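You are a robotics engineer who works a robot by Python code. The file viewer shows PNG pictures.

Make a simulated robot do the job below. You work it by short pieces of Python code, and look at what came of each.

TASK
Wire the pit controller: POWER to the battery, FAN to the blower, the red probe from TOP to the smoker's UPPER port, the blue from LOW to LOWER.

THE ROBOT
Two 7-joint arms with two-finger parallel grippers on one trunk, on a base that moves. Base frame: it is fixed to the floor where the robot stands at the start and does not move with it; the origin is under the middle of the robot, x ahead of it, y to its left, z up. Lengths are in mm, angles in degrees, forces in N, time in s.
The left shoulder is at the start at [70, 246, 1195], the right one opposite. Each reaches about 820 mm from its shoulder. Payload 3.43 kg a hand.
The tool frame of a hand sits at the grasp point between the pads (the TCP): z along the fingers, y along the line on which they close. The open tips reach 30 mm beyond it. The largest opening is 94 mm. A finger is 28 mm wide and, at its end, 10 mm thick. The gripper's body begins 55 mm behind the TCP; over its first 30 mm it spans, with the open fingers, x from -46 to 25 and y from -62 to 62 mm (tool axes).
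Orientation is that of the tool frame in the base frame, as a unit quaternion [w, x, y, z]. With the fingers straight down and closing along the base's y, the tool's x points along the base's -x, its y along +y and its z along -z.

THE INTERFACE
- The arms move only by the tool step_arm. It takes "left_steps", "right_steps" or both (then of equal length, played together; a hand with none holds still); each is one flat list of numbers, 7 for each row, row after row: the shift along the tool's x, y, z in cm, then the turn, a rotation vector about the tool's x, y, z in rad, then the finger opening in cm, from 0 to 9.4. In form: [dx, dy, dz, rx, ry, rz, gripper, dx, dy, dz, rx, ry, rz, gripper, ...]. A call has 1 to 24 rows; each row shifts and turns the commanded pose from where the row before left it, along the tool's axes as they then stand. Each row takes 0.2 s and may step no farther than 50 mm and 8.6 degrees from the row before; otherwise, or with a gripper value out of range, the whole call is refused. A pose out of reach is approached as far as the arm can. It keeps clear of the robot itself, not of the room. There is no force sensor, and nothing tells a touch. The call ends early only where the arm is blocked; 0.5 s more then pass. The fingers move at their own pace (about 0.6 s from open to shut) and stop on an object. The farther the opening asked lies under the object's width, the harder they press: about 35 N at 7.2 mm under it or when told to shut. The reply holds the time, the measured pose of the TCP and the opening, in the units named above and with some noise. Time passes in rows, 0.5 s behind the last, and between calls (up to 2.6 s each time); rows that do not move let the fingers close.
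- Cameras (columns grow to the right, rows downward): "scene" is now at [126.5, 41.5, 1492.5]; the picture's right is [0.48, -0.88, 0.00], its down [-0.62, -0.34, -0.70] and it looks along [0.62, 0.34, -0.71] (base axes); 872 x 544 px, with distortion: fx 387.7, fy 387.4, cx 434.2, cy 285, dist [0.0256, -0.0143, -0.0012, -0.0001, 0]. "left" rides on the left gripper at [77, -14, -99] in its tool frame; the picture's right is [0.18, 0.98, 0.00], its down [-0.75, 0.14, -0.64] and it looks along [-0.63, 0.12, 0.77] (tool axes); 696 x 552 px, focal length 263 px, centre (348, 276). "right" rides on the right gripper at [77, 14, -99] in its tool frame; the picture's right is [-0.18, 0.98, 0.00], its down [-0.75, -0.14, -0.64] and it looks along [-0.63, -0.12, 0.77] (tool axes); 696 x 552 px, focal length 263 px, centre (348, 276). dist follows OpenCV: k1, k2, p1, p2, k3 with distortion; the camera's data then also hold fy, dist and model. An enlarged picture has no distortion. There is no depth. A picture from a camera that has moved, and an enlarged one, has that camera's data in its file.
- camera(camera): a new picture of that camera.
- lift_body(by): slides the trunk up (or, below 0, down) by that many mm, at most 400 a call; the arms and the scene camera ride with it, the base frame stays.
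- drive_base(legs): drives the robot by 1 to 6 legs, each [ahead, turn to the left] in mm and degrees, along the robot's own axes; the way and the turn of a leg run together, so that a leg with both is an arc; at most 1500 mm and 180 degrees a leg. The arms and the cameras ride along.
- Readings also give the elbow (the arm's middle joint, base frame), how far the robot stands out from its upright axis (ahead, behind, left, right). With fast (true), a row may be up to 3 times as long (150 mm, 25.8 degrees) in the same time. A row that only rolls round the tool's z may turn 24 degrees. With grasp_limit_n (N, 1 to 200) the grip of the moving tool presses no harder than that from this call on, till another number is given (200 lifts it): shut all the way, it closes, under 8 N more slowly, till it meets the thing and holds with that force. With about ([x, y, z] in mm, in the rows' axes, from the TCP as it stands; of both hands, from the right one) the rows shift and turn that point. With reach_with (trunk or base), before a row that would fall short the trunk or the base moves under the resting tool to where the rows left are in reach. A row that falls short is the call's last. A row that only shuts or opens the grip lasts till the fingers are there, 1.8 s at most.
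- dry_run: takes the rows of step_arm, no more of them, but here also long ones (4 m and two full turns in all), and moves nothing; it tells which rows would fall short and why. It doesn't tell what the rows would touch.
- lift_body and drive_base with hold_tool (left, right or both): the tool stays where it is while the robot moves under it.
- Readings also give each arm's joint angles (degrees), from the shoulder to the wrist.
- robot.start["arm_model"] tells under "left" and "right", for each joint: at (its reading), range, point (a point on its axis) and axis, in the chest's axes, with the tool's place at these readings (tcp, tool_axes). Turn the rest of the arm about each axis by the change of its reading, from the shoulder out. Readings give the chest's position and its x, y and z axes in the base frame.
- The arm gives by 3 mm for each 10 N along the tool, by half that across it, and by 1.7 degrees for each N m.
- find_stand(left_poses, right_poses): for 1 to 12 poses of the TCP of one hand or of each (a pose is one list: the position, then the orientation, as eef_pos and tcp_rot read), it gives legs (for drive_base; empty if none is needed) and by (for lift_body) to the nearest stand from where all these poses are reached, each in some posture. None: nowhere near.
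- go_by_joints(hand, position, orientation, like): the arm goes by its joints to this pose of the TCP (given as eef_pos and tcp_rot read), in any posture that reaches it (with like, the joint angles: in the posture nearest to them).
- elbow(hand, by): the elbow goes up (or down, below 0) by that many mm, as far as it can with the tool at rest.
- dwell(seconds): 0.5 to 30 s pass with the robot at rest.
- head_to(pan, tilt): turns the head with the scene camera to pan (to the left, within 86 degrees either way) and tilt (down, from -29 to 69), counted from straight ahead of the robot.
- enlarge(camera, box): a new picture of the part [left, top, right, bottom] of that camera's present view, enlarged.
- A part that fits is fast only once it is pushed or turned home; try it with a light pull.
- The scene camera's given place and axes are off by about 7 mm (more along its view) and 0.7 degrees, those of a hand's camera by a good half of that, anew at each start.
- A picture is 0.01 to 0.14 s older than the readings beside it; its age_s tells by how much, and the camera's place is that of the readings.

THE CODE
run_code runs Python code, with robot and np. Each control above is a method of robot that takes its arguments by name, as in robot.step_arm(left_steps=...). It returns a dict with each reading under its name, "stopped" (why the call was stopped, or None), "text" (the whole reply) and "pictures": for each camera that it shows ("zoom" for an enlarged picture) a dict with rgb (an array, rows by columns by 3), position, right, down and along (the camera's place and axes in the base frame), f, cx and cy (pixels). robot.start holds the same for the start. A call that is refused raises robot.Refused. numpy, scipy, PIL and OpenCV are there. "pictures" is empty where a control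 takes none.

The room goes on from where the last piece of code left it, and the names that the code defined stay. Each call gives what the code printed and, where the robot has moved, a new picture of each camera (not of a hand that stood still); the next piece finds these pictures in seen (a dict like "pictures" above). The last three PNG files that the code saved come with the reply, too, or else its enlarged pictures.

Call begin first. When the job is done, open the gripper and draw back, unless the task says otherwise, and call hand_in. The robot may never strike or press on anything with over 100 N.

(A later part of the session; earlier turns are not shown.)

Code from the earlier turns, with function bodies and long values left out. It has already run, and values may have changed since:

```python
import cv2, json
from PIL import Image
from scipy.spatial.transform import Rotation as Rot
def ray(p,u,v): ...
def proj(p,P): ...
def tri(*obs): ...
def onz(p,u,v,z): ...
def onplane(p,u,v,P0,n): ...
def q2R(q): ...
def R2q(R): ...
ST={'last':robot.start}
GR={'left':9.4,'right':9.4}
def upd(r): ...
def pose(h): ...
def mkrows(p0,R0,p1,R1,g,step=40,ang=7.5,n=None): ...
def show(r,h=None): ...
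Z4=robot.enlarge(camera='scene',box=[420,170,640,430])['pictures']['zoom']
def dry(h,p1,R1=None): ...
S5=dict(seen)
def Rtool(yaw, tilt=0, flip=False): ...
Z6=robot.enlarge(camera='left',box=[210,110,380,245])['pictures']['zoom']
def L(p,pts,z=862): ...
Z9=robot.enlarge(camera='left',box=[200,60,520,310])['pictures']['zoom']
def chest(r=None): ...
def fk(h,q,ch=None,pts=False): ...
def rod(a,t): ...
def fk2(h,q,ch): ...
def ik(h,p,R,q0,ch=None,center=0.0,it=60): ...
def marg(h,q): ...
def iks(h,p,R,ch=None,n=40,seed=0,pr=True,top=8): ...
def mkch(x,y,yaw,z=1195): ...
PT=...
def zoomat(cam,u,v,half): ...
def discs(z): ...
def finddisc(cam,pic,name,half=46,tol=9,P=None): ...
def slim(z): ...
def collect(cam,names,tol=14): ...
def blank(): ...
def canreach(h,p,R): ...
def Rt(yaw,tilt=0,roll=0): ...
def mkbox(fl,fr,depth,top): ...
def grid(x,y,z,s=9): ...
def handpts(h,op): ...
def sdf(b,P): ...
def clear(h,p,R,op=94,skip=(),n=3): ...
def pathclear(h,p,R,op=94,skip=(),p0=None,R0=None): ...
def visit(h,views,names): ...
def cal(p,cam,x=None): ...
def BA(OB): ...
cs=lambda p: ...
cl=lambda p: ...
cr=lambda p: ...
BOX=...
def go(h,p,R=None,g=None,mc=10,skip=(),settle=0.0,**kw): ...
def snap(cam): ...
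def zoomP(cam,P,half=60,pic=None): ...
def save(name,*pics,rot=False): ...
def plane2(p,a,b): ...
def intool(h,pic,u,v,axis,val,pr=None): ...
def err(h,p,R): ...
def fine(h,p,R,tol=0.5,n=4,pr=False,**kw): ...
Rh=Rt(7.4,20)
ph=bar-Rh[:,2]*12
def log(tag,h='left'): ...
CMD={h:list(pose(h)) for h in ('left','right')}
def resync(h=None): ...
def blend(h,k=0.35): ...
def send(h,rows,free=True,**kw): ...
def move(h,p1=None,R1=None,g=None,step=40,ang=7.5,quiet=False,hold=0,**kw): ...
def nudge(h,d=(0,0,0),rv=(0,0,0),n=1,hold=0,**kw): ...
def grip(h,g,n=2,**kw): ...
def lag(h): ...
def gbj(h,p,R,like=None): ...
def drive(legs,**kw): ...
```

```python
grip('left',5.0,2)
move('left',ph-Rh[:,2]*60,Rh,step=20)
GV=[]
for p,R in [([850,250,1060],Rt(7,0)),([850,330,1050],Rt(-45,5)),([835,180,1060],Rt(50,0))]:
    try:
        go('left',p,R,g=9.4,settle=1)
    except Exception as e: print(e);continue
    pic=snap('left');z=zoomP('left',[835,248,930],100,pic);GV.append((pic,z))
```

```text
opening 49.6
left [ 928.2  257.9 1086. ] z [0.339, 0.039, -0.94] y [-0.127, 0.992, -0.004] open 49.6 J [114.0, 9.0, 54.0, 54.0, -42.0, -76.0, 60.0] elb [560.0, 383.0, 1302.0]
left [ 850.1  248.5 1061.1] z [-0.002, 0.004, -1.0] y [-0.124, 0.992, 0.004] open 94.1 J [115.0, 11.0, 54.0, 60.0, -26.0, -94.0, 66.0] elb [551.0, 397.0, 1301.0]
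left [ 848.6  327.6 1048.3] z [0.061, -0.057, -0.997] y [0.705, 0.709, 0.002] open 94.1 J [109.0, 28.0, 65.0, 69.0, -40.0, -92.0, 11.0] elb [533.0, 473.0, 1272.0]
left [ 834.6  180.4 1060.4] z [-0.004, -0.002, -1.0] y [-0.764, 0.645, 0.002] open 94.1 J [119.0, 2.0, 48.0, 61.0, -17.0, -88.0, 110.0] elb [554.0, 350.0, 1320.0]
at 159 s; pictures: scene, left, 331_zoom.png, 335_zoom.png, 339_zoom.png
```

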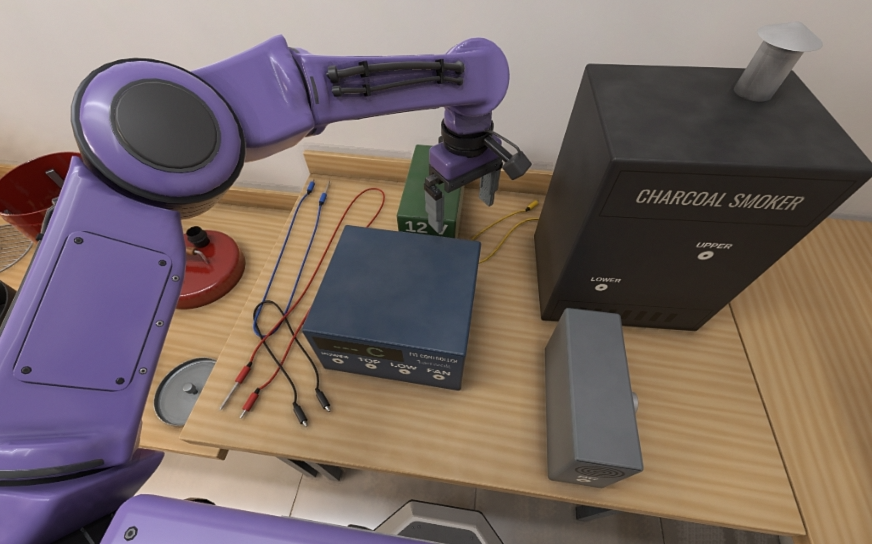

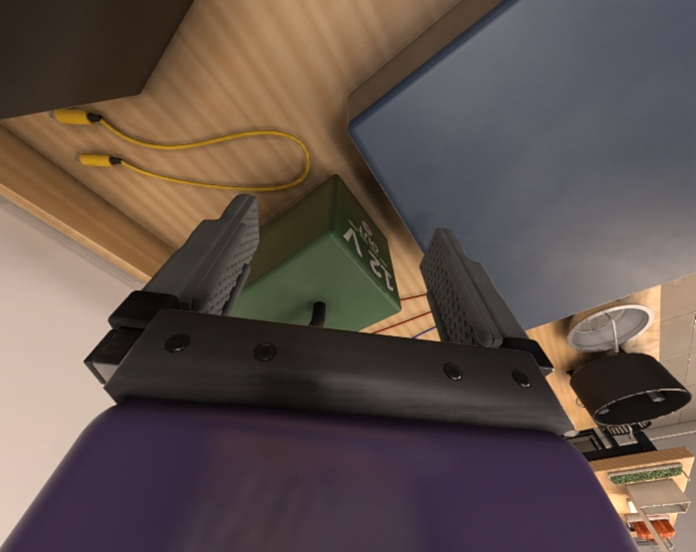

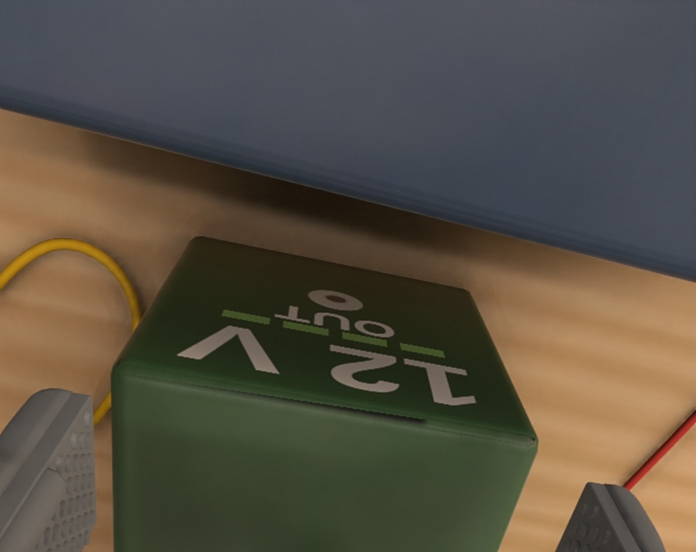

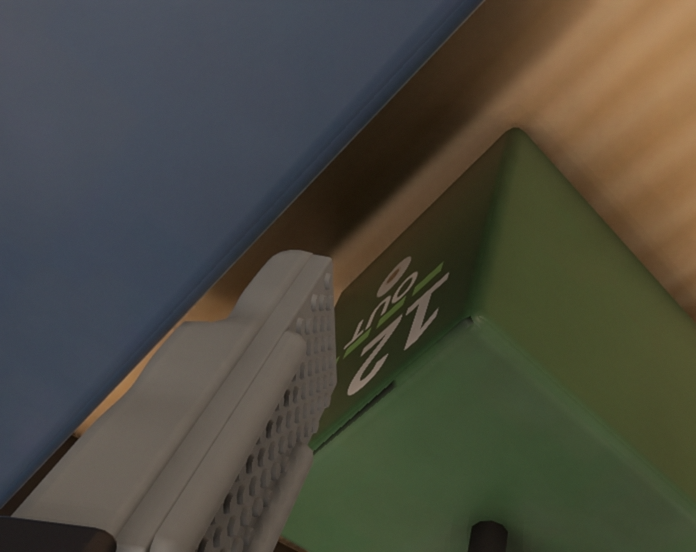

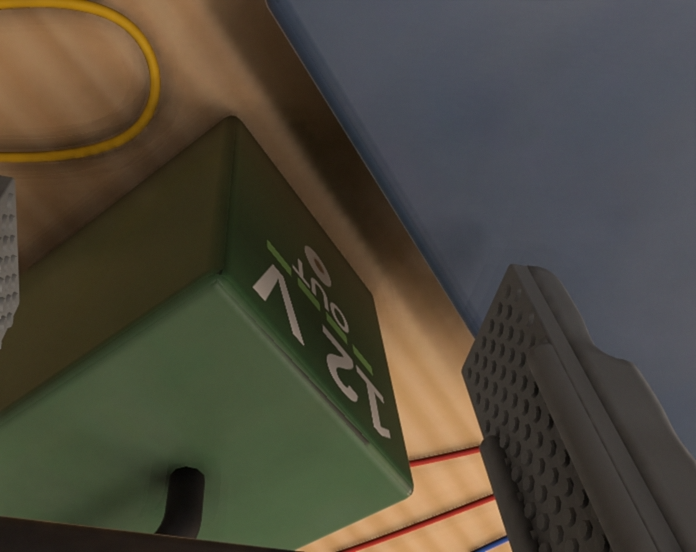

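```python
g0,g1,g2=[g[1] for g in GV]
print('OUT',tri((g0,335.5,300.5),(g1,394,276),(g2,318,265),(cl(Z6),375,202),(cl(Z9),363,207)))
print('bat bot R',tri((g0,197,237),(g2,232,116),(cl(Z6),224,129)),'L',tri((g0,469,291),(g1,516,127),(g2,372,295),(cl(Z6),566,191)))
print('bat top R',tri((g0,113,368),(g2,220,275)),'L',tri((g0,537,441),(g1,474,316),(g2,412,492)))
for p,a,b in [(g0,(0,108),(696,281)),(g1,(484,0),(0,510)),(g2,(275,19),(470,335))]:
    print([onz(p,*uv,z) for z in (997,) for uv in (a,b)],p['position'])
Y=GV[2][0]
print('yellow',L(Y,[(101,120),(115,133),(140,144),(165,148),(200,144),(235,136),(265,132),(290,136),(305,150),(308,168),(298,183),(275,189),(240,189),(200,185),(165,178),(140,170),(122,162)],861))
print([onz(Y,u,v,861) for u,v in [(101,120),(165,148),(235,136),(290,136),(308,168),(275,189),(200,185),(122,162)]])
print('ctl bottom back right',onz(Y,348,95,859),'smoker bl',onz(Y,140,94,859),onz(Y,194,0,859))
```

```text
OUT (array([848.04, 248.61, 911.08]), array([0.39, 1.46, 2.  , 0.61, 0.51]))
bat bot R (array([855.61, 197.24, 865.55]), array([0.23, 0.35, 0.38])) L (array([842.86, 301.39, 863.54]), array([0.87, 1.98, 1.95, 0.26]))
bat top R (array([853.93, 196.21, 991.87]), array([0.88, 0.88])) L (array([842.93, 301.62, 988.2 ]), array([1.04, 1.47, 1.5 ]))
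[array([809.97, 172.2 , 997.  ]), array([796.48, 311.15, 997.  ])] [ 776.77  225.83 1158.01]
[array([794.85, 347.42, 997.  ]), array([814.24, 147.46, 997.  ])] [ 780.84  379.41 1138.12]
[array([810.7 , 148.66, 997.  ]), array([802.15, 242.19, 997.  ])] [ 794.92  116.61 1157.99]
yellow 445.9925823937168
[array([1030.76,   40.34,  861.  ]), array([998.3 ,  87.83, 861.  ]), array([926.19, 115.3 , 861.  ]), array([877.36, 142.7 , 861.  ]), array([879.56, 177.74, 861.  ]), array([926.23, 178.51, 861.  ]), array([997.87, 132.96, 861.  ]), array([1051.13,   74.26,  861.  ])]
ctl bottom back right [809.06 141.63 859.  ] smoker bl [978.85  45.46 859.  ] [884.61  28.1  859.  ]
at 159 s; pictures: none, as the robot has not moved
```

```python
BOX['ctl']=mkbox((578.0,355),(599.8,121),214.5,997)
BOX['batt']=mkbox((841.5,303),(855.5,194),210,989)
BOX['handle']=mkbox((901,260),(902.5,248),110,1023)
Rv=Rt(6.3,0);fw=-Rv[:,0]
go('left',[825,248,1060],Rv,g=0.0,settle=0.6)
go('left',[825,248,1003],Rv,mc=3,step=12,settle=0.5)
pc=CMD['left'][0].copy()
for i in range(8):
    nudge('left',-fw*2,n=1,hold=2,free=False);l=lag('left')
    if -l@fw>3.6:break
T1=snap('left')
```

```text
left [ 826.   249.6 1057.9] z [-0.002, -0.002, -1.0] y [-0.11, 0.994, -0.002] open 0.1 J [116.0, 16.0, 56.0, 70.0, -30.0, -91.0, 69.0] elb [546.0, 420.0, 1312.0]
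left [ 826.1  249.4 1002.6] z [0.004, 0.0, -1.0] y [-0.11, 0.994, -0.0] open 0.1 J [112.0, 16.0, 54.0, 72.0, -35.0, -84.0, 67.0] elb [550.0, 424.0, 1286.0]
pos [ 824.3  247.1 1004.3] lag [-0.97  1.1  -1.41] [-0.05  0.19 -0.01] open 0.1
pos [ 821.6  249.2 1003.4] lag [-0.26 -1.22 -0.51] [-0.05  0.19  0.11] open 0.1
pos [ 819.8  247.6 1004.2] lag [-0.45  0.16 -1.31] [-0.05  0.19 -0.01] open 0.1
pos [ 817.9  246.7 1004. ] lag [-0.54  0.84 -1.11] [-0.17  0.29  0.11] open 0.1
pos [ 817.9  246.7 1004. ] lag [-2.52  0.62 -1.11] [-0.17  0.29 -0.01] open 0.1
pos [ 817.8  246.7 1004.1] lag [-4.41  0.4  -1.21] [-0.06  0.3  -0.01] open 0.1
at 167 s; pictures: scene, left
```

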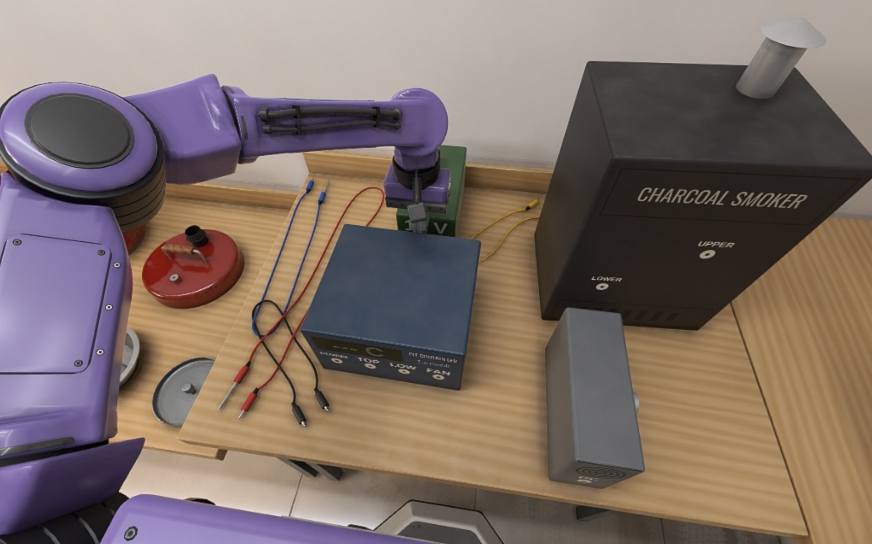

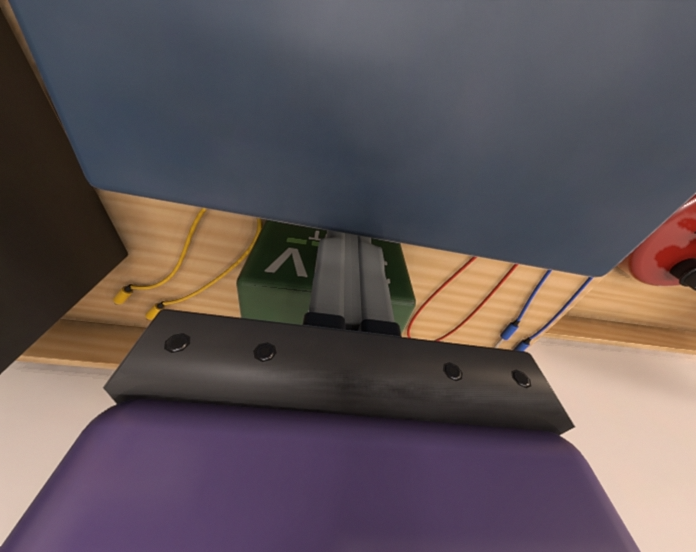

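```python
nudge('left',fw*14,n=3,hold=2,free=False);lag('left')
for i in range(8):
    nudge('left',fw*2,n=1,hold=2,free=False);l=lag('left')
    if l@fw>2.2:break
nudge('left',-fw*10,n=2,hold=1,free=False);lag('left')
go('left',[825,248,1060],Rv,mc=2,step=20)
```

```text
pos [ 826.   247.3 1004.2] lag [ 1.3   1.34 -1.31] [-0.05  0.19  0.11] open 0.1
pos [ 827.1  248.2 1003.3] lag [ 2.19  0.66 -0.41] [-0.05  0.19  0.11] open 0.1
pos [ 819.   247.7 1004.9] lag [ 0.35  0.06 -2.01] [-0.05  0.19  0.  ] open 0.1
left [ 824.5  248.3 1059.9] z [0.004, 0.0, -1.0] y [-0.108, 0.994, -0.0] open 0.1 J [118.0, 16.0, 55.0, 71.0, -29.0, -91.0, 69.0] elb [539.0, 419.0, 1311.0]
at 171 s; pictures: scene, left
```

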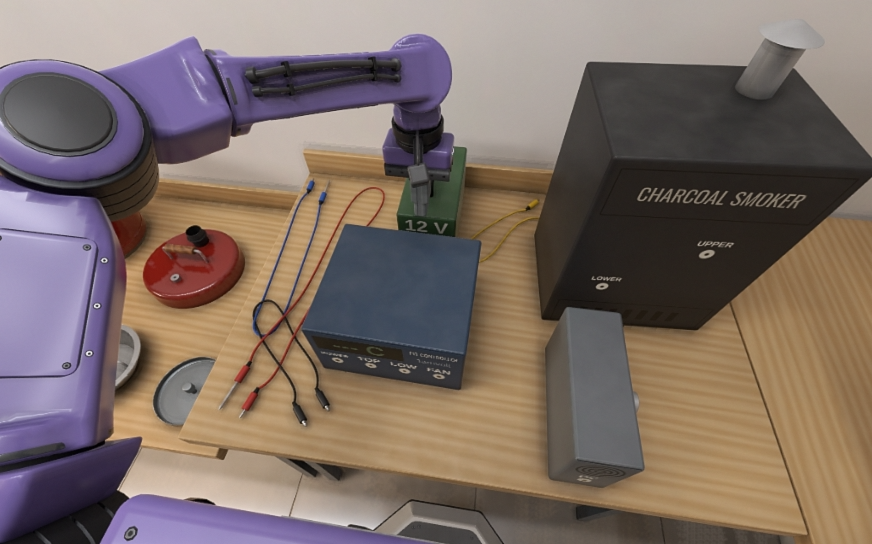

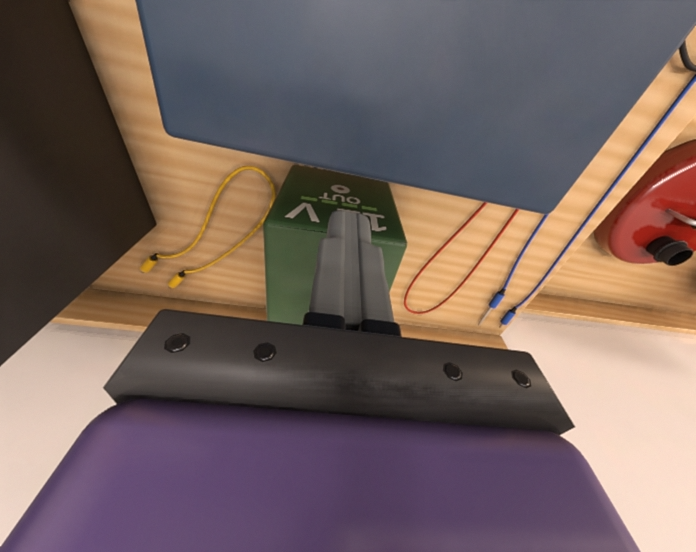

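```python
go('left',[760,330,1120],Rt(6.3,10))
print(pathclear('right',[680,-200,1120],Rt(0,5)))
go('right',[670,-250,1120],Rt(-10,5))
go('right',[670,-51,1075],Rt(6.3,0),settle=0.8)
K1=snap('right')
```

```text
left [ 759.8  326.7 1123.8] z [0.17, 0.021, -0.985] y [-0.108, 0.994, 0.003] open 0.1 J [135.0, 38.0, 52.0, 99.0, -39.0, -87.0, 73.0] elb [451.0, 514.0, 1352.0]
(73.6, 'body', 'smoker')
right [ 671.6 -251.6 1120.6] z [0.087, -0.012, -0.996] y [0.173, 0.985, 0.004] open 94.0 J [92.0, 92.0, 109.0, 125.0, -34.0, -131.0, 99.0] elb [402.0, -443.0, 1207.0]
right [ 671.5  -50.8 1076.4] z [-0.002, -0.002, -1.0] y [-0.114, 0.993, -0.002] open 94.0 J [89.0, 56.0, 103.0, 124.0, -39.0, -126.0, 113.0] elb [558.0, -360.0, 1201.0]
at 178 s; pictures: scene, right, left
```

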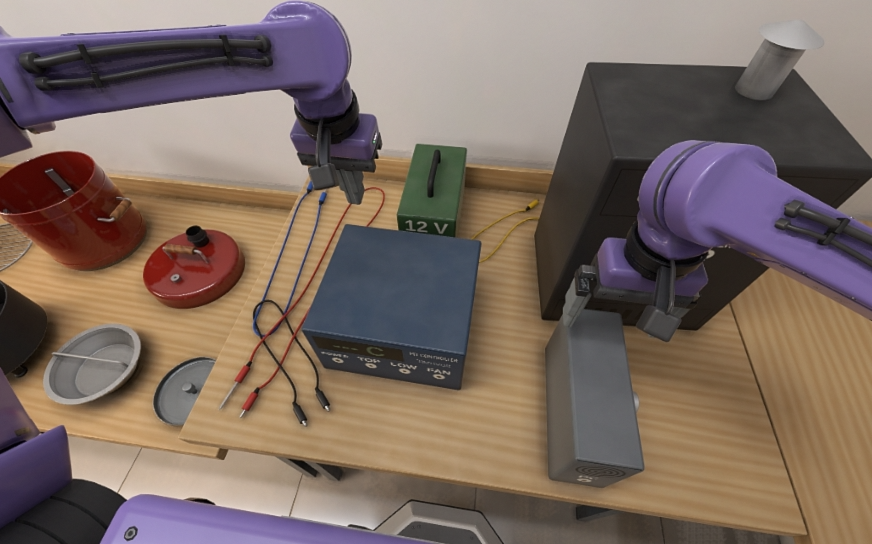

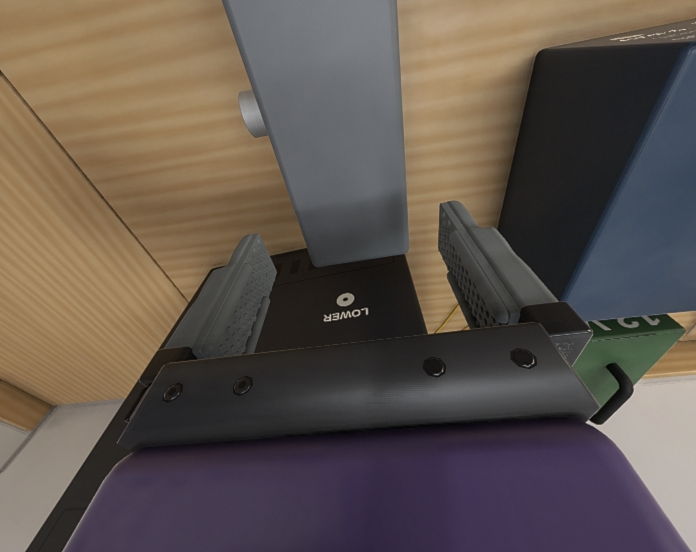

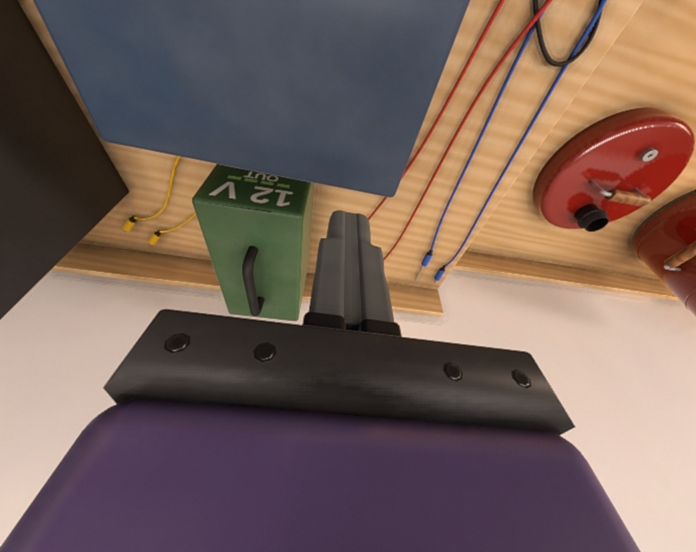

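```python
E=[onz(K1,u,v,997) for u,v in [(222,0),(313,266),(409,254),(396,0)]];print(E)
print(tri((K1,313,266),(cs(Z4),365,228),(cs(S5['scene']),598,300)),tri((K1,409,254),(cs(Z4),283,231),(cs(S5['scene']),547,297)))
yr=np.interp(670,[E[0][0],E[1][0]],[E[0][1],E[1][1]]);yl=np.interp(670,[E[3][0],E[2][0]],[E[3][1],E[2][1]]);print(yr,yl)
yc=(yr+yl)/2
go('right',[670,yc,1035],Rt(6.3,0),mc=3,step=15)
go('right',[670,yc,985],Rt(6.3,0),mc=3,step=12);lag('right')
grip('right',0,3);lag('right')
lf=Rt(6.3,0)[:,1]
for i in range(3):
    nudge('right',lf*1.7,n=1,hold=2,free=False);l=lag('right')
    if l@lf>4:break
```

```text
[array([ 570.11, -102.79,  997.  ]), array([725.72, -84.21, 997.  ]), array([718.64,  -5.52, 997.  ]), array([575.55, -22.73, 997.  ])]
(array([725.17, -83.81, 997.46]), array([0.32, 0.3 , 0.09])) (array([717.13,  -5.83, 996.81]), array([1.35, 0.16, 1.33]))
-90.86293194213289 -11.371040263064828
right [ 667.8  -51.6 1032.3] z [-0.002, -0.002, -1.0] y [-0.114, 0.993, -0.002] open 94.0 J [81.0, 57.0, 104.0, 126.0, -48.0, -122.0, 110.0] elb [554.0, -364.0, 1177.0]
right [669.2 -48.8 982.9] z [-0.002, -0.002, -1.0] y [-0.114, 0.993, -0.002] open 94.0 J [75.0, 57.0, 102.0, 126.0, -58.0, -116.0, 106.0] elb [548.0, -366.0, 1156.0]
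pos [669.2 -48.8 982.9] lag [ 0.52 -1.51  1.37] [ 0.08 -0.07 -0.15] open 94.0
opening 84.7
pos [669.6 -51.6 983.2] lag [0.12 1.29 1.06] [ 0.07  0.04 -0.15] open 84.7
pos [669.6 -51.4 983.3] lag [-0.07  2.78  0.97] [ 0.19  0.05 -0.15] open 84.7
pos [669.7 -50.3 983.3] lag [-0.35  3.37  0.97] [ 0.77 -0.03 -0.15] open 84.7
pos [669.7 -49.9 983.4] lag [-0.54  4.66  0.87] [ 0.88 -0.03 -0.15] open 84.7
at 184 s; pictures: scene, right
```

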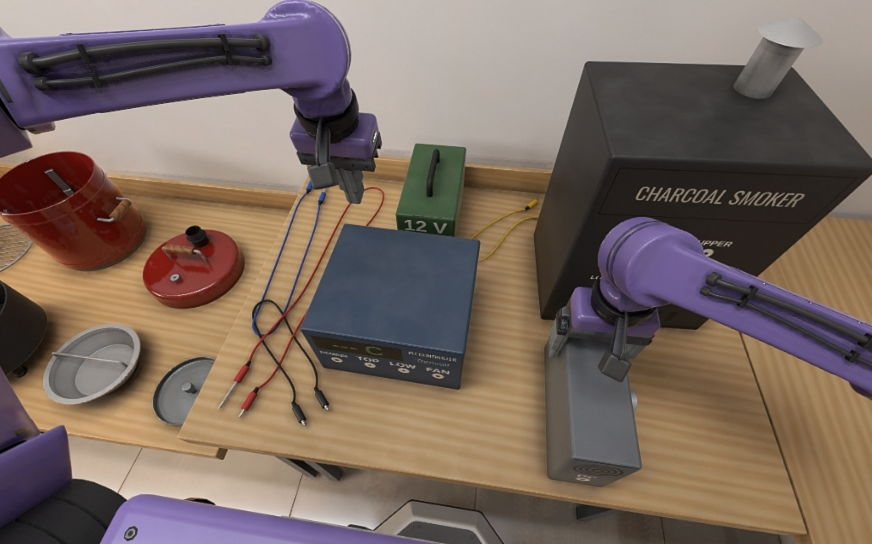

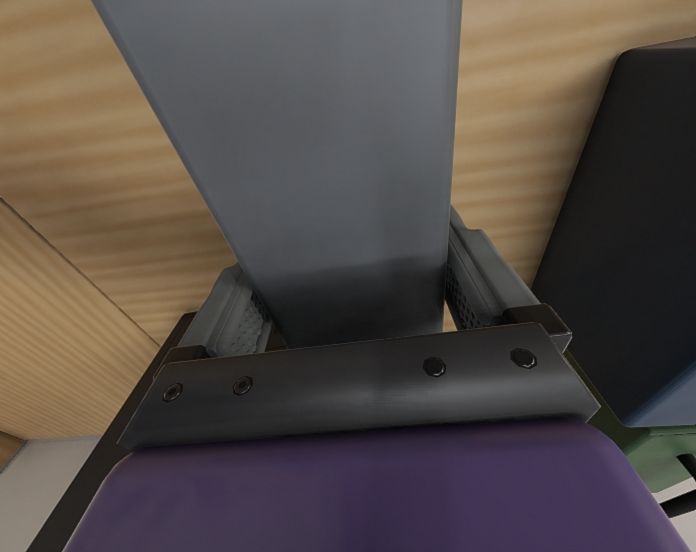

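```python
box=[520,400,680,500]
P1=cs(robot.enlarge(camera='scene',box=box)['pictures']['zoom'])
nudge('right',-lf*4.6,n=3,hold=3,free=False);lag('right')
P2=cs(robot.enlarge(camera='scene',box=box)['pictures']['zoom'])
print(P1['position'],P2['position'])
a=P1['rgb'].astype(float).mean(2);b=P2['rgb'].astype(float).mean(2)
Image.fromarray(np.clip(128+(a-b)*3,0,255).astype(np.uint8)).save('d.png')
```

```text
pos [670.6 -51.6 982.3] lag [-0.93  1.79  1.97] [ 0.08 -0.07 -0.04] open 84.7
[ 371.31   99.81 1489.37] [ 371.51  101.93 1489.28]
at 186 s; pictures: scene, d.png
```

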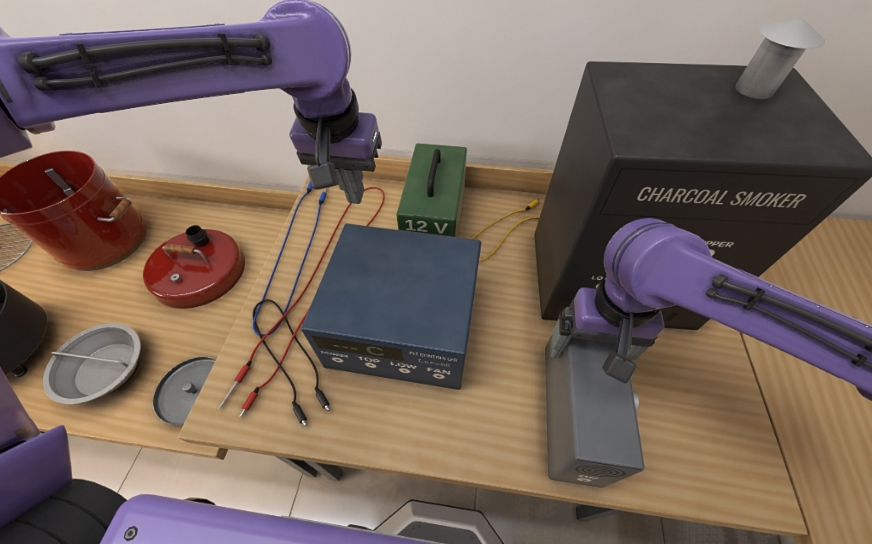

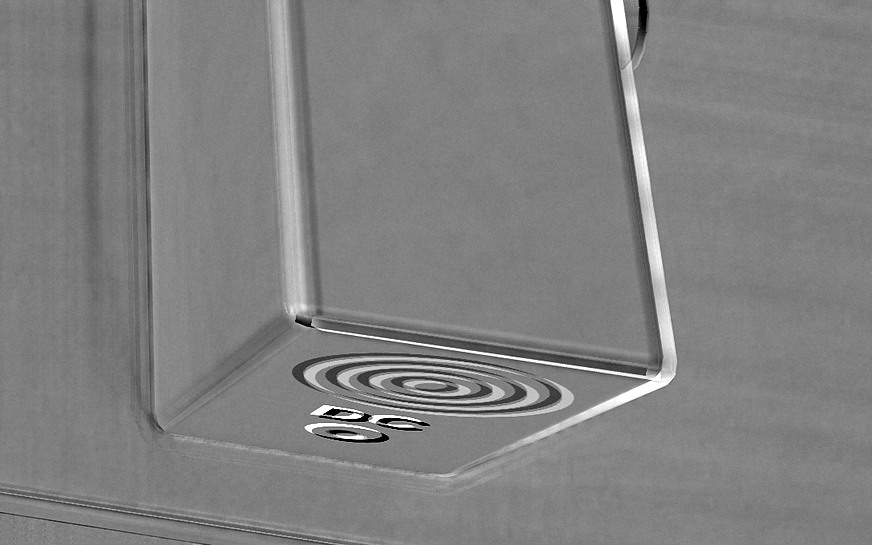

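```python
def match(A,B,u,v,w=30,s=25):
    a=A['rgb'].astype(np.float32).mean(2);b=B['rgb'].astype(np.float32).mean(2)
    t=a[v-w:v+w,u-w:u+w];x0,y0=max(u-w-s,0),max(v-w-s,0);m=cv2.matchTemplate(b[y0:v+w+s,x0:u+w+s],t,cv2.TM_CCOEFF_NORMED)
    j,i=np.unravel_index(m.argmax(),m.shape)
    f=lambda l,c,r:0.5*(l-r)/(l-2*c+r)
    return x0+i+w+f(*m[j,i-1:i+2]),y0+j+w+f(*m[j-1:j+2,i]),m.max()
for nm,u,v,z in [('topR',665,378,997),('topL',292,315,997),('ring',430,385,950),('DC',345,430,901),('botL',160,425,859),('botR',450,470,859)]:
    u2,v2,sc_=match(P1,P2,u,v);print(nm,onz(P1,u,v,z)-onz(P2,u2,v2,z),u2-u,v2-v,sc_)
```

```text
topR [-0.03  1.47  0.  ] 14.106603972613811 5.155441612005234 0.99169767
topL [-0.27  1.91  0.  ] 15.84384235739708 4.084791921079159 0.9896231
ring [-0.08  1.3   0.  ] 11.693715184926987 4.04499901086092 0.976591
DC [-0.05  0.74  0.  ] 8.18672476708889 3.120867781341076 0.9767761
botL [-0.04  0.08  0.  ] 4.903515465557575 2.068426363170147 0.9964913
botR [ 0.11 -0.03  0.  ] 4.477251350879669 2.8095688819885254 0.9960472
at 186 s; pictures: none, as the robot has not moved
```

```python
nudge('right',(0.9,-1.7,0),n=1,hold=1,free=False);lag('right')
for i in range(6):
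    nudge('right',(0,0,2),n=1,hold=2,free=False);l=lag('right')
    if l[2]>10.5 or pose('right')[0][2]>986:break
blank()
```

```text
pos [670.6 -51.6 982.3] lag [-0.03  0.09  1.97] [ 0.08 -0.07 -0.04] open 84.7
pos [670.6 -51.6 982.3] lag [-0.03  0.09  3.97] [ 0.08 -0.07 -0.04] open 84.7
pos [669.6 -52.6 984.6] lag [0.97 1.09 3.66] [ 0.08 -0.18  0.2 ] open 84.7
pos [669.6 -53.1 984.8] lag [0.97 1.59 5.47] [ 0.08 -0.07  0.42] open 84.7
pos [671.6 -52.7 986.2] lag [-1.03  1.19  6.06] [0.07 0.04 0.2 ] open 84.7
at 189 s; pictures: scene, blank.png
```

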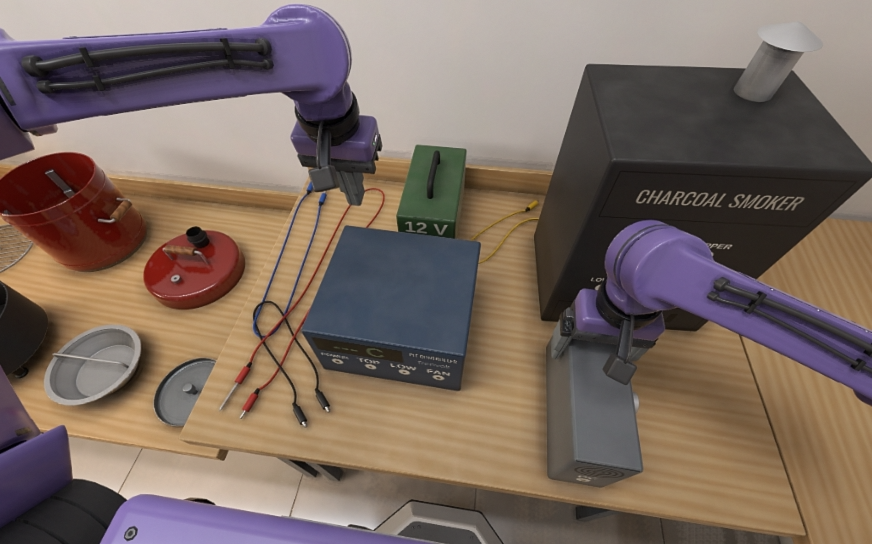

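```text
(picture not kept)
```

```python
P3=cs(robot.enlarge(camera='scene',box=box)['pictures']['zoom'])
for nm,u,v,z in [('topR',679,383,997),('topL',308,319,997),('DC',353,433,901),('botL',165,427,859),('botR',454,473,859)]:
    u2,v2,sc_=match(P2,P3,u,v,s=35);print(nm,onz(P3,u2,v2,z)-onz(P2,u,v,z),sc_)
Q1=snap('right')
```

```text
topR [-0.24 -0.09  0.  ] 0.98451555
topL [0.26 0.   0.  ] 0.99180794
DC [1.12 0.22 0.  ] 0.8551587
botL [2.13 0.2  0.  ] 0.9946222
botR [ 1.59 -0.25  0.  ] 0.99565506
at 189 s; pictures: 381_zoom.png
```

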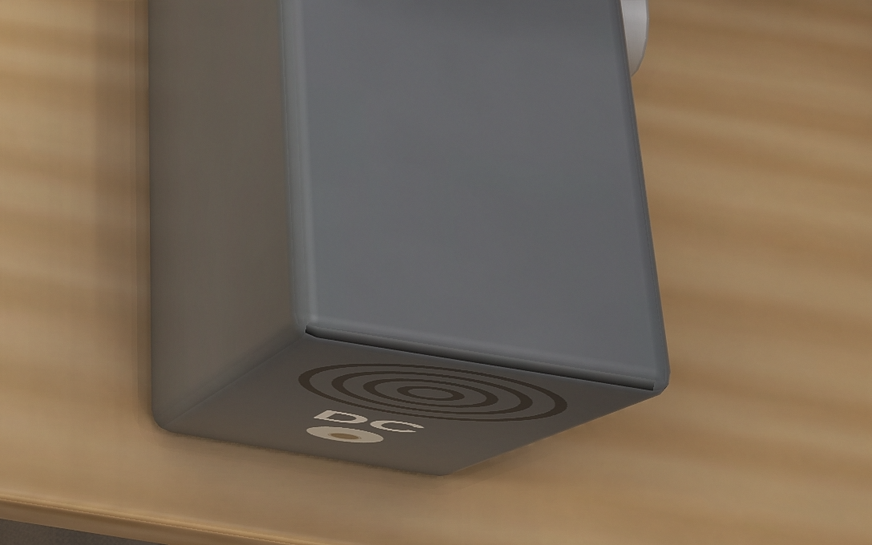

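```python
def arc(h,center,axis,deg,n,hold=1,**kw):
    c,C=CMD[h];rows=[];center=np.array(center,float)
    for i in range(n):
        Q=Rot.from_rotvec(np.array(axis,float)*np.radians(deg/n)).as_matrix()
        c2=center+Q@(c-center);C2=Q@C
        rows+=mkrows(c,C,c2,C2,GR[h],n=1);c,C=c2,C2
    return send(h,rows+[[0]*6+[GR[h]]]*hold,**kw)
arc('right',[509,-69,859],[0,0,1],5,6,free=False);lag('right')
arc('right',[509,-69,859],[0,0,1],8,9,free=False);lag('right')
```

```text
pos [669.3 -38.6 988.8] lag [-0.87  1.11  3.47] [-0.19  0.36  0.02] open 84.6
pos [665.2 -17.1 988.9] lag [-2.71  1.49  3.37] [-0.14 -0.1   0.04] open 84.6
at 194 s; pictures: scene, right
```

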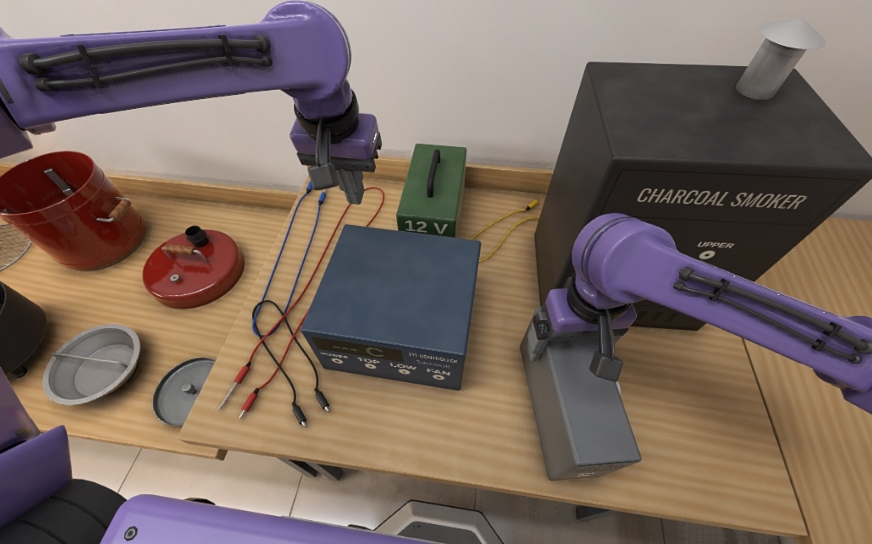

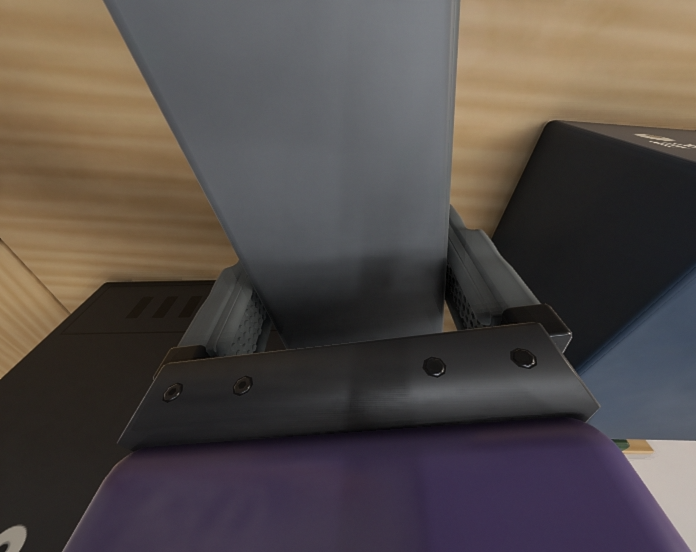

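```python
nudge('right',(2,0,-5),n=4,hold=1,free=False);lag('right')
nudge('right',(2,0,-5),n=4,hold=2,free=False);lag('right')
grip('right',9.4,2);lag('right')
p,R=CMD['right']
move('right',p+[0,0,90],R,step=20,hold=3)
K2=snap('right')
```

```text
pos [667.5 -15.4 985.4] lag [-3.01 -0.21  1.87] [ 0.09 -0.76  0.04] open 84.7
pos [669.1 -16.2 984.8] lag [-2.61  0.59 -2.53] [ 0.16 -0.52  0.27] open 84.7
opening 94.2
pos [667.7 -16.  981.7] lag [-1.21  0.39  0.56] [0.06 0.05 0.27] open 94.2
right [ 664.4  -17.6 1072.9] z [0.002, -0.002, -1.0] y [-0.327, 0.945, -0.002] open 94.2 J [88.0, 50.0, 104.0, 123.0, -40.0, -126.0, 106.0] elb [580.0, -335.0, 1199.0]
at 199 s; pictures: scene, right
```

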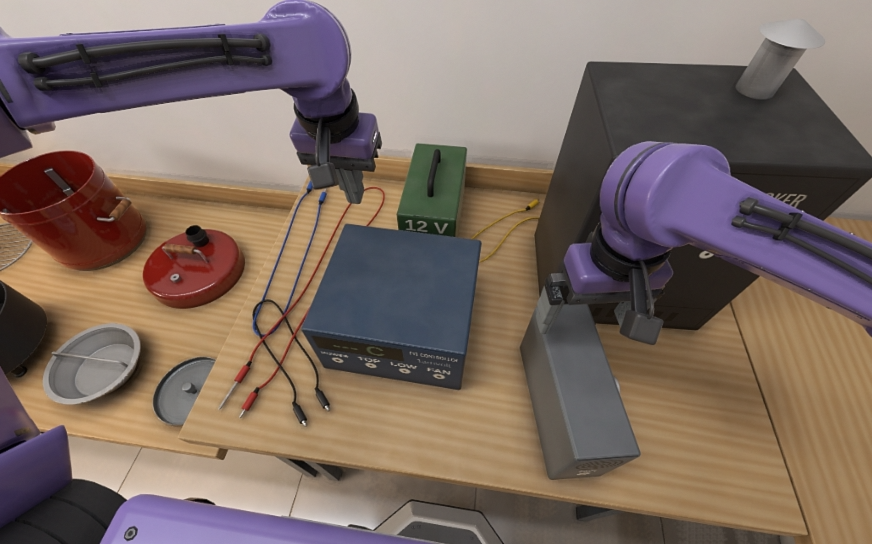

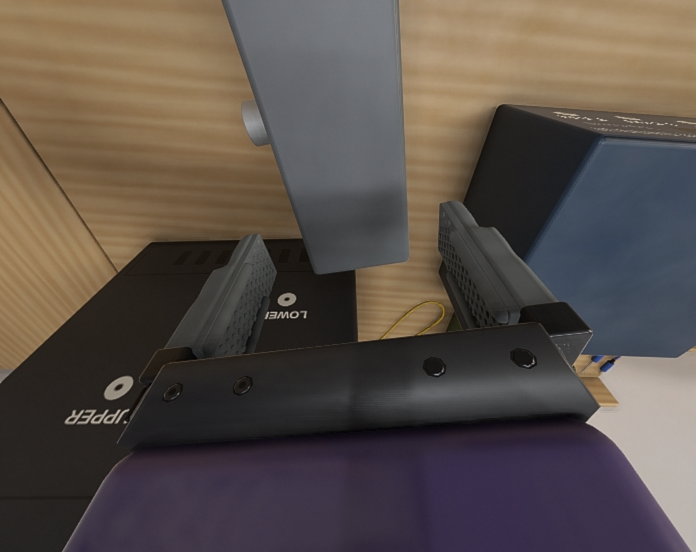

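```python
E=[onz(K2,u,v,997) for u,v in [(223,0),(317,274),(409,260),(398,0)]];print(E)
d=(E[1]-E[0])+(E[2]-E[3]);d/=np.linalg.norm(d);print('yaw',np.degrees(np.arctan2(d[1],d[0])))
e=np.array([-d[1],d[0],0]);cb=(E[1]+E[2])/2+d*1.5;cf=cb-d*218
BOX['blower']=mkbox((cf+e*42.5)[:2],(cf-e*42.5)[:2],218,997);print(cf,cb)
go('right',[660,-330,1130],Rt(-15,5))
Rp=Rt(5.7,-3);fw=np.array([np.cos(np.radians(5.7)),np.sin(np.radians(5.7)),0])
go('left',[825,262,1060],Rp)
go('left',[825,262,965],Rp,mc=3,step=15)
nudge('left',-fw*6,n=3,hold=1,free=False);lag('left')
x0=None
for i in range(9):
    nudge('left',-fw*1.5,n=1,hold=2,free=False);l=lag('left')
    if -l@fw>8.3:break
```

```text
[array([576.53, -87.97, 997.  ]), array([729.65, -33.3 , 997.  ]), array([703.74,  38.5 , 997.  ]), array([564.43,  -9.73, 997.  ])]
yaw 19.38640129518478
[512.47 -69.26 997.  ] [718.11   3.1  997.  ]
right [ 659.  -329.5 1131.5] z [0.084, -0.017, -0.996] y [0.258, 0.966, 0.005] open 94.2 J [97.0, 101.0, 106.0, 121.0, -32.0, -135.0, 92.0] elb [354.0, -450.0, 1202.0]
left [ 823.4  262.7 1062.4] z [-0.05, -0.005, -0.999] y [-0.104, 0.995, 0.001] open 0.1 J [116.0, 17.0, 55.0, 68.0, -26.0, -95.0, 68.0] elb [544.0, 424.0, 1308.0]
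left [825.4 265.6 965.6] z [-0.05, -0.005, -0.999] y [-0.104, 0.995, 0.001] open 0.1 J [108.0, 16.0, 52.0, 69.0, -35.0, -83.0, 63.0] elb [559.0, 422.0, 1269.0]
pos [819.5 261.8 962.5] lag [-0.33  0.86  2.71] [-0.04  0.2  -0.17] open 0.1
pos [817.6 261.9 962.9] lag [0.08 0.62 2.31] [-0.04  0.2  -0.17] open 0.1
pos [816.7 262.3 964.2] lag [-0.52  0.07  1.01] [-0.16  0.31 -0.17] open 0.1
pos [816.6 262.2 964. ] lag [-1.91  0.02  1.21] [-0.17  0.54 -0.17] open 0.1
pos [816.5 262.  963.8] lag [-3.3   0.07  1.41] [-0.17  0.53 -0.28] open 0.1
pos [816.4 262.  963.8] lag [-4.69 -0.08  1.41] [-0.18  0.65 -0.28] open 0.1
pos [816.4 262.  963.8] lag [-6.19 -0.23  1.41] [-0.07  0.88 -0.17] open 0.1
pos [816.3 262.  963.8] lag [-7.58 -0.38  1.41] [-0.08  1.   -0.17] open 0.1
pos [815.1 263.2 962.2] lag [-7.87 -1.73  3.01] [-0.08  1.   -0.17] open 0.1
pos [815.  263.5 962.2] lag [-9.26 -2.18  3.01] [-0.08  1.   -0.29] open 0.1
at 211 s; pictures: scene, right, left
```

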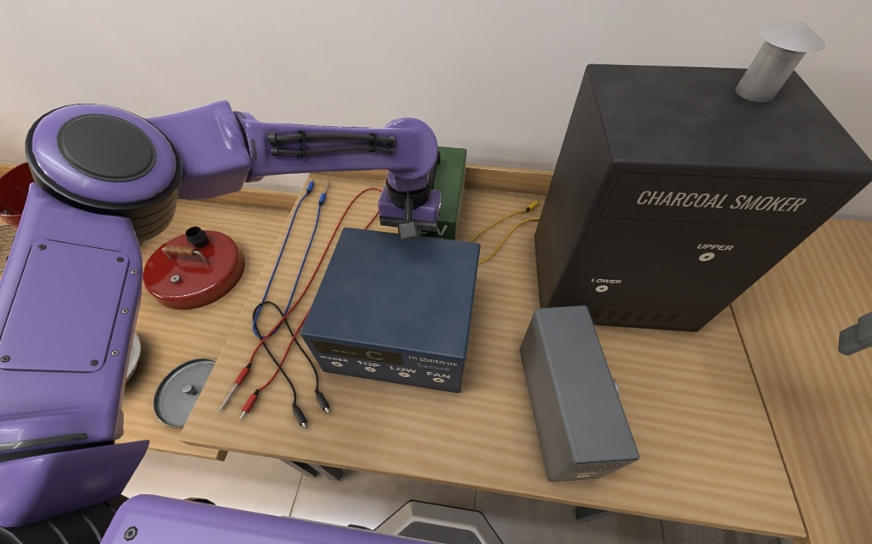

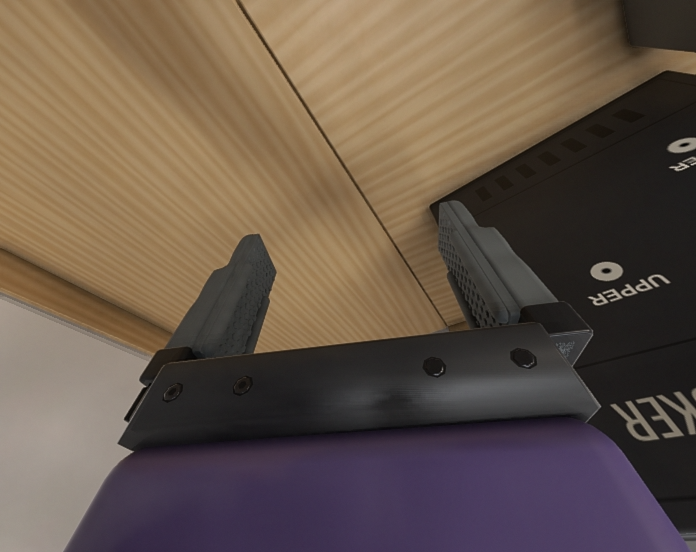

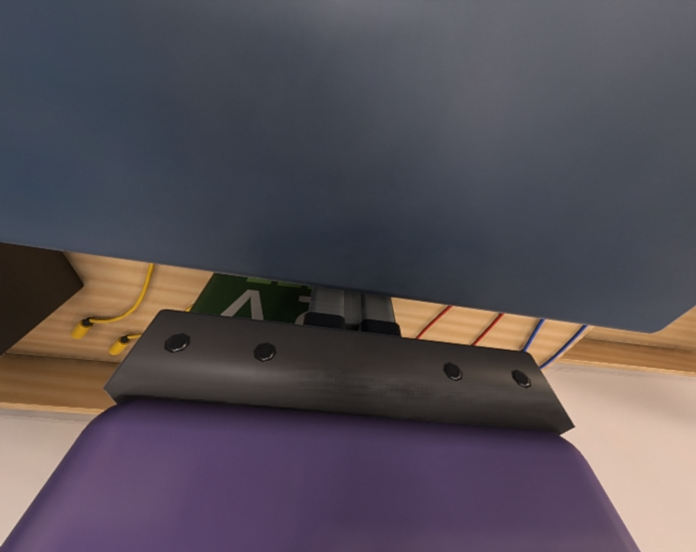

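```python
print(ST['last']['chest position'],ST['last']['robot x, y, heading'])
nudge('left',fw*12+[0,1.5,-2],n=4,hold=3,free=False);lag('left')
print(ST['last']['chest position'],ST['last']['robot x, y, heading'])
def socks(cam,names,tol=12):
    pic=snap(cam);out={}
    for nm in names:
        u,v=proj(pic,PT[nm])
        z=cal(zoomat(cam,u,v,46),cam);best=None
        for d in discs(z):
            P=onz(z,d[0],d[1],PT[nm][2]);e=np.linalg.norm(P-PT[nm])
            if e<tol and (best is None or e<best[0]):best=(e,P)
        if best: out[nm]=best[1];print(nm,best[1],best[1]-PT[nm])
    return out
socks('scene',['POWER','FAN','LOWER','UPPER']);blank()
```

```text
[254.1, 79.7, 1198.3] [247.9, 77.5, 6.7]
pos [817.4 265.4 960.9] lag [ 0.28 -1.38  2.31] [-0.03  0.08 -0.17] open 0.1
[249.8, 80.8, 1200.0] [247.8, 77.5, 6.7]
POWER [577.78 321.78 909.32] [-3.16 -0.96  0.  ]
FAN [593.7  157.51 910.07] [-2.21 -0.17  0.  ]
LOWER [782.43 -61.44 979.28] [-0.57 -0.36  0.  ]
UPPER [ 801.52 -169.14 1070.38] [ 0.47 -0.2   0.  ]
at 213 s; pictures: scene, right, left, blank.png
```

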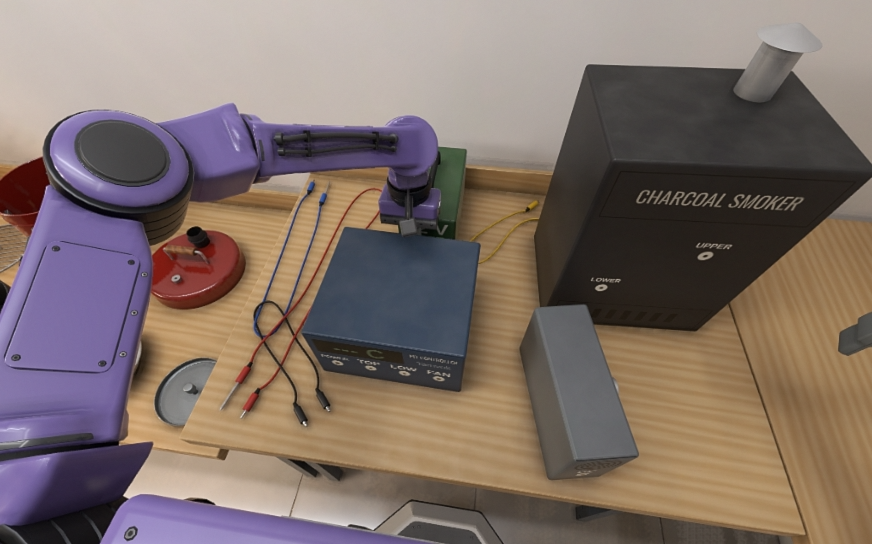

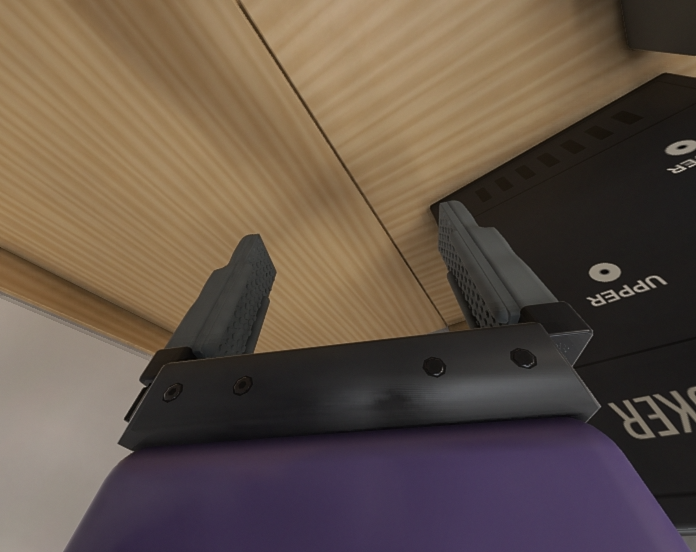

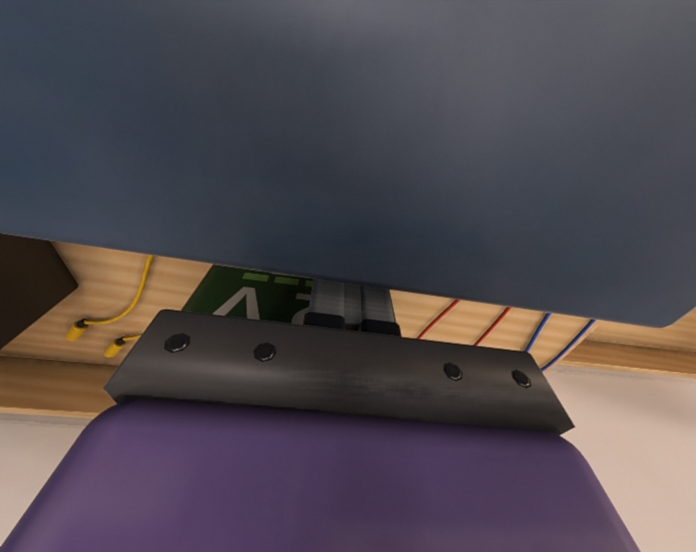

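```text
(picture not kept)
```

```python
for k in ('POWER','TOP','LOW','FAN'): PT[k]=PT[k]+[-2.4,-0.3,0]
BOX['ctl']['c']+=[-2.4,-0.3,0]
go('left',[822,262,1070],Rt(5.7,0),mc=0,step=20)
go('left',[720,300,1180],Rt(5.7,0))
cam=snap('scene')['position']
p=np.array([700,270,1230.]);v=p-cam;v/=np.linalg.norm(v)
for zz in ([0,0,-1.],[0.3,-1,-0.5],[0.4,-1,0]):
    z=np.array(zz);z=z-(z@v)*v;z/=np.linalg.norm(z)
    for s in (1,-1):
        R=np.column_stack([np.cross(s*v,z),s*v,z]);print(zz,s,z,canreach('left',p,R),pathclear('left',p,R))
```

```text
left [ 822.6  262.  1068.4] z [-0.002, -0.002, -1.0] y [-0.096, 0.995, -0.002] open 0.1 J [118.0, 18.0, 55.0, 72.0, -29.0, -92.0, 68.0] elb [534.0, 432.0, 1321.0]
left [ 721.9  301.2 1176.9] z [0.0, -0.004, -1.0] y [-0.096, 0.995, -0.004] open 0.1 J [140.0, 34.0, 54.0, 96.0, -19.0, -102.0, 76.0] elb [447.0, 495.0, 1384.0]
[0, 0, -1.0] 1 [-0.52 -0.27 -0.81] True (150.8, 'finger', 'ctl')
[0, 0, -1.0] -1 [-0.52 -0.27 -0.81] False (151.0, 'finger', 'ctl')
[0.3, -1, -0.5] 1 [ 0.17 -0.91 -0.36] True (147.8, 'finger', 'ctl')
[0.3, -1, -0.5] -1 [ 0.17 -0.91 -0.36] True (149.6, 'finger', 'ctl')
[0.4, -1, 0] 1 [ 0.43 -0.9  -0.04] True (144.3, 'cam', 'ctl')
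[0.4, -1, 0] -1 [ 0.43 -0.9  -0.04] True (147.5, 'finger', 'ctl')
at 216 s; pictures: scene, left
```

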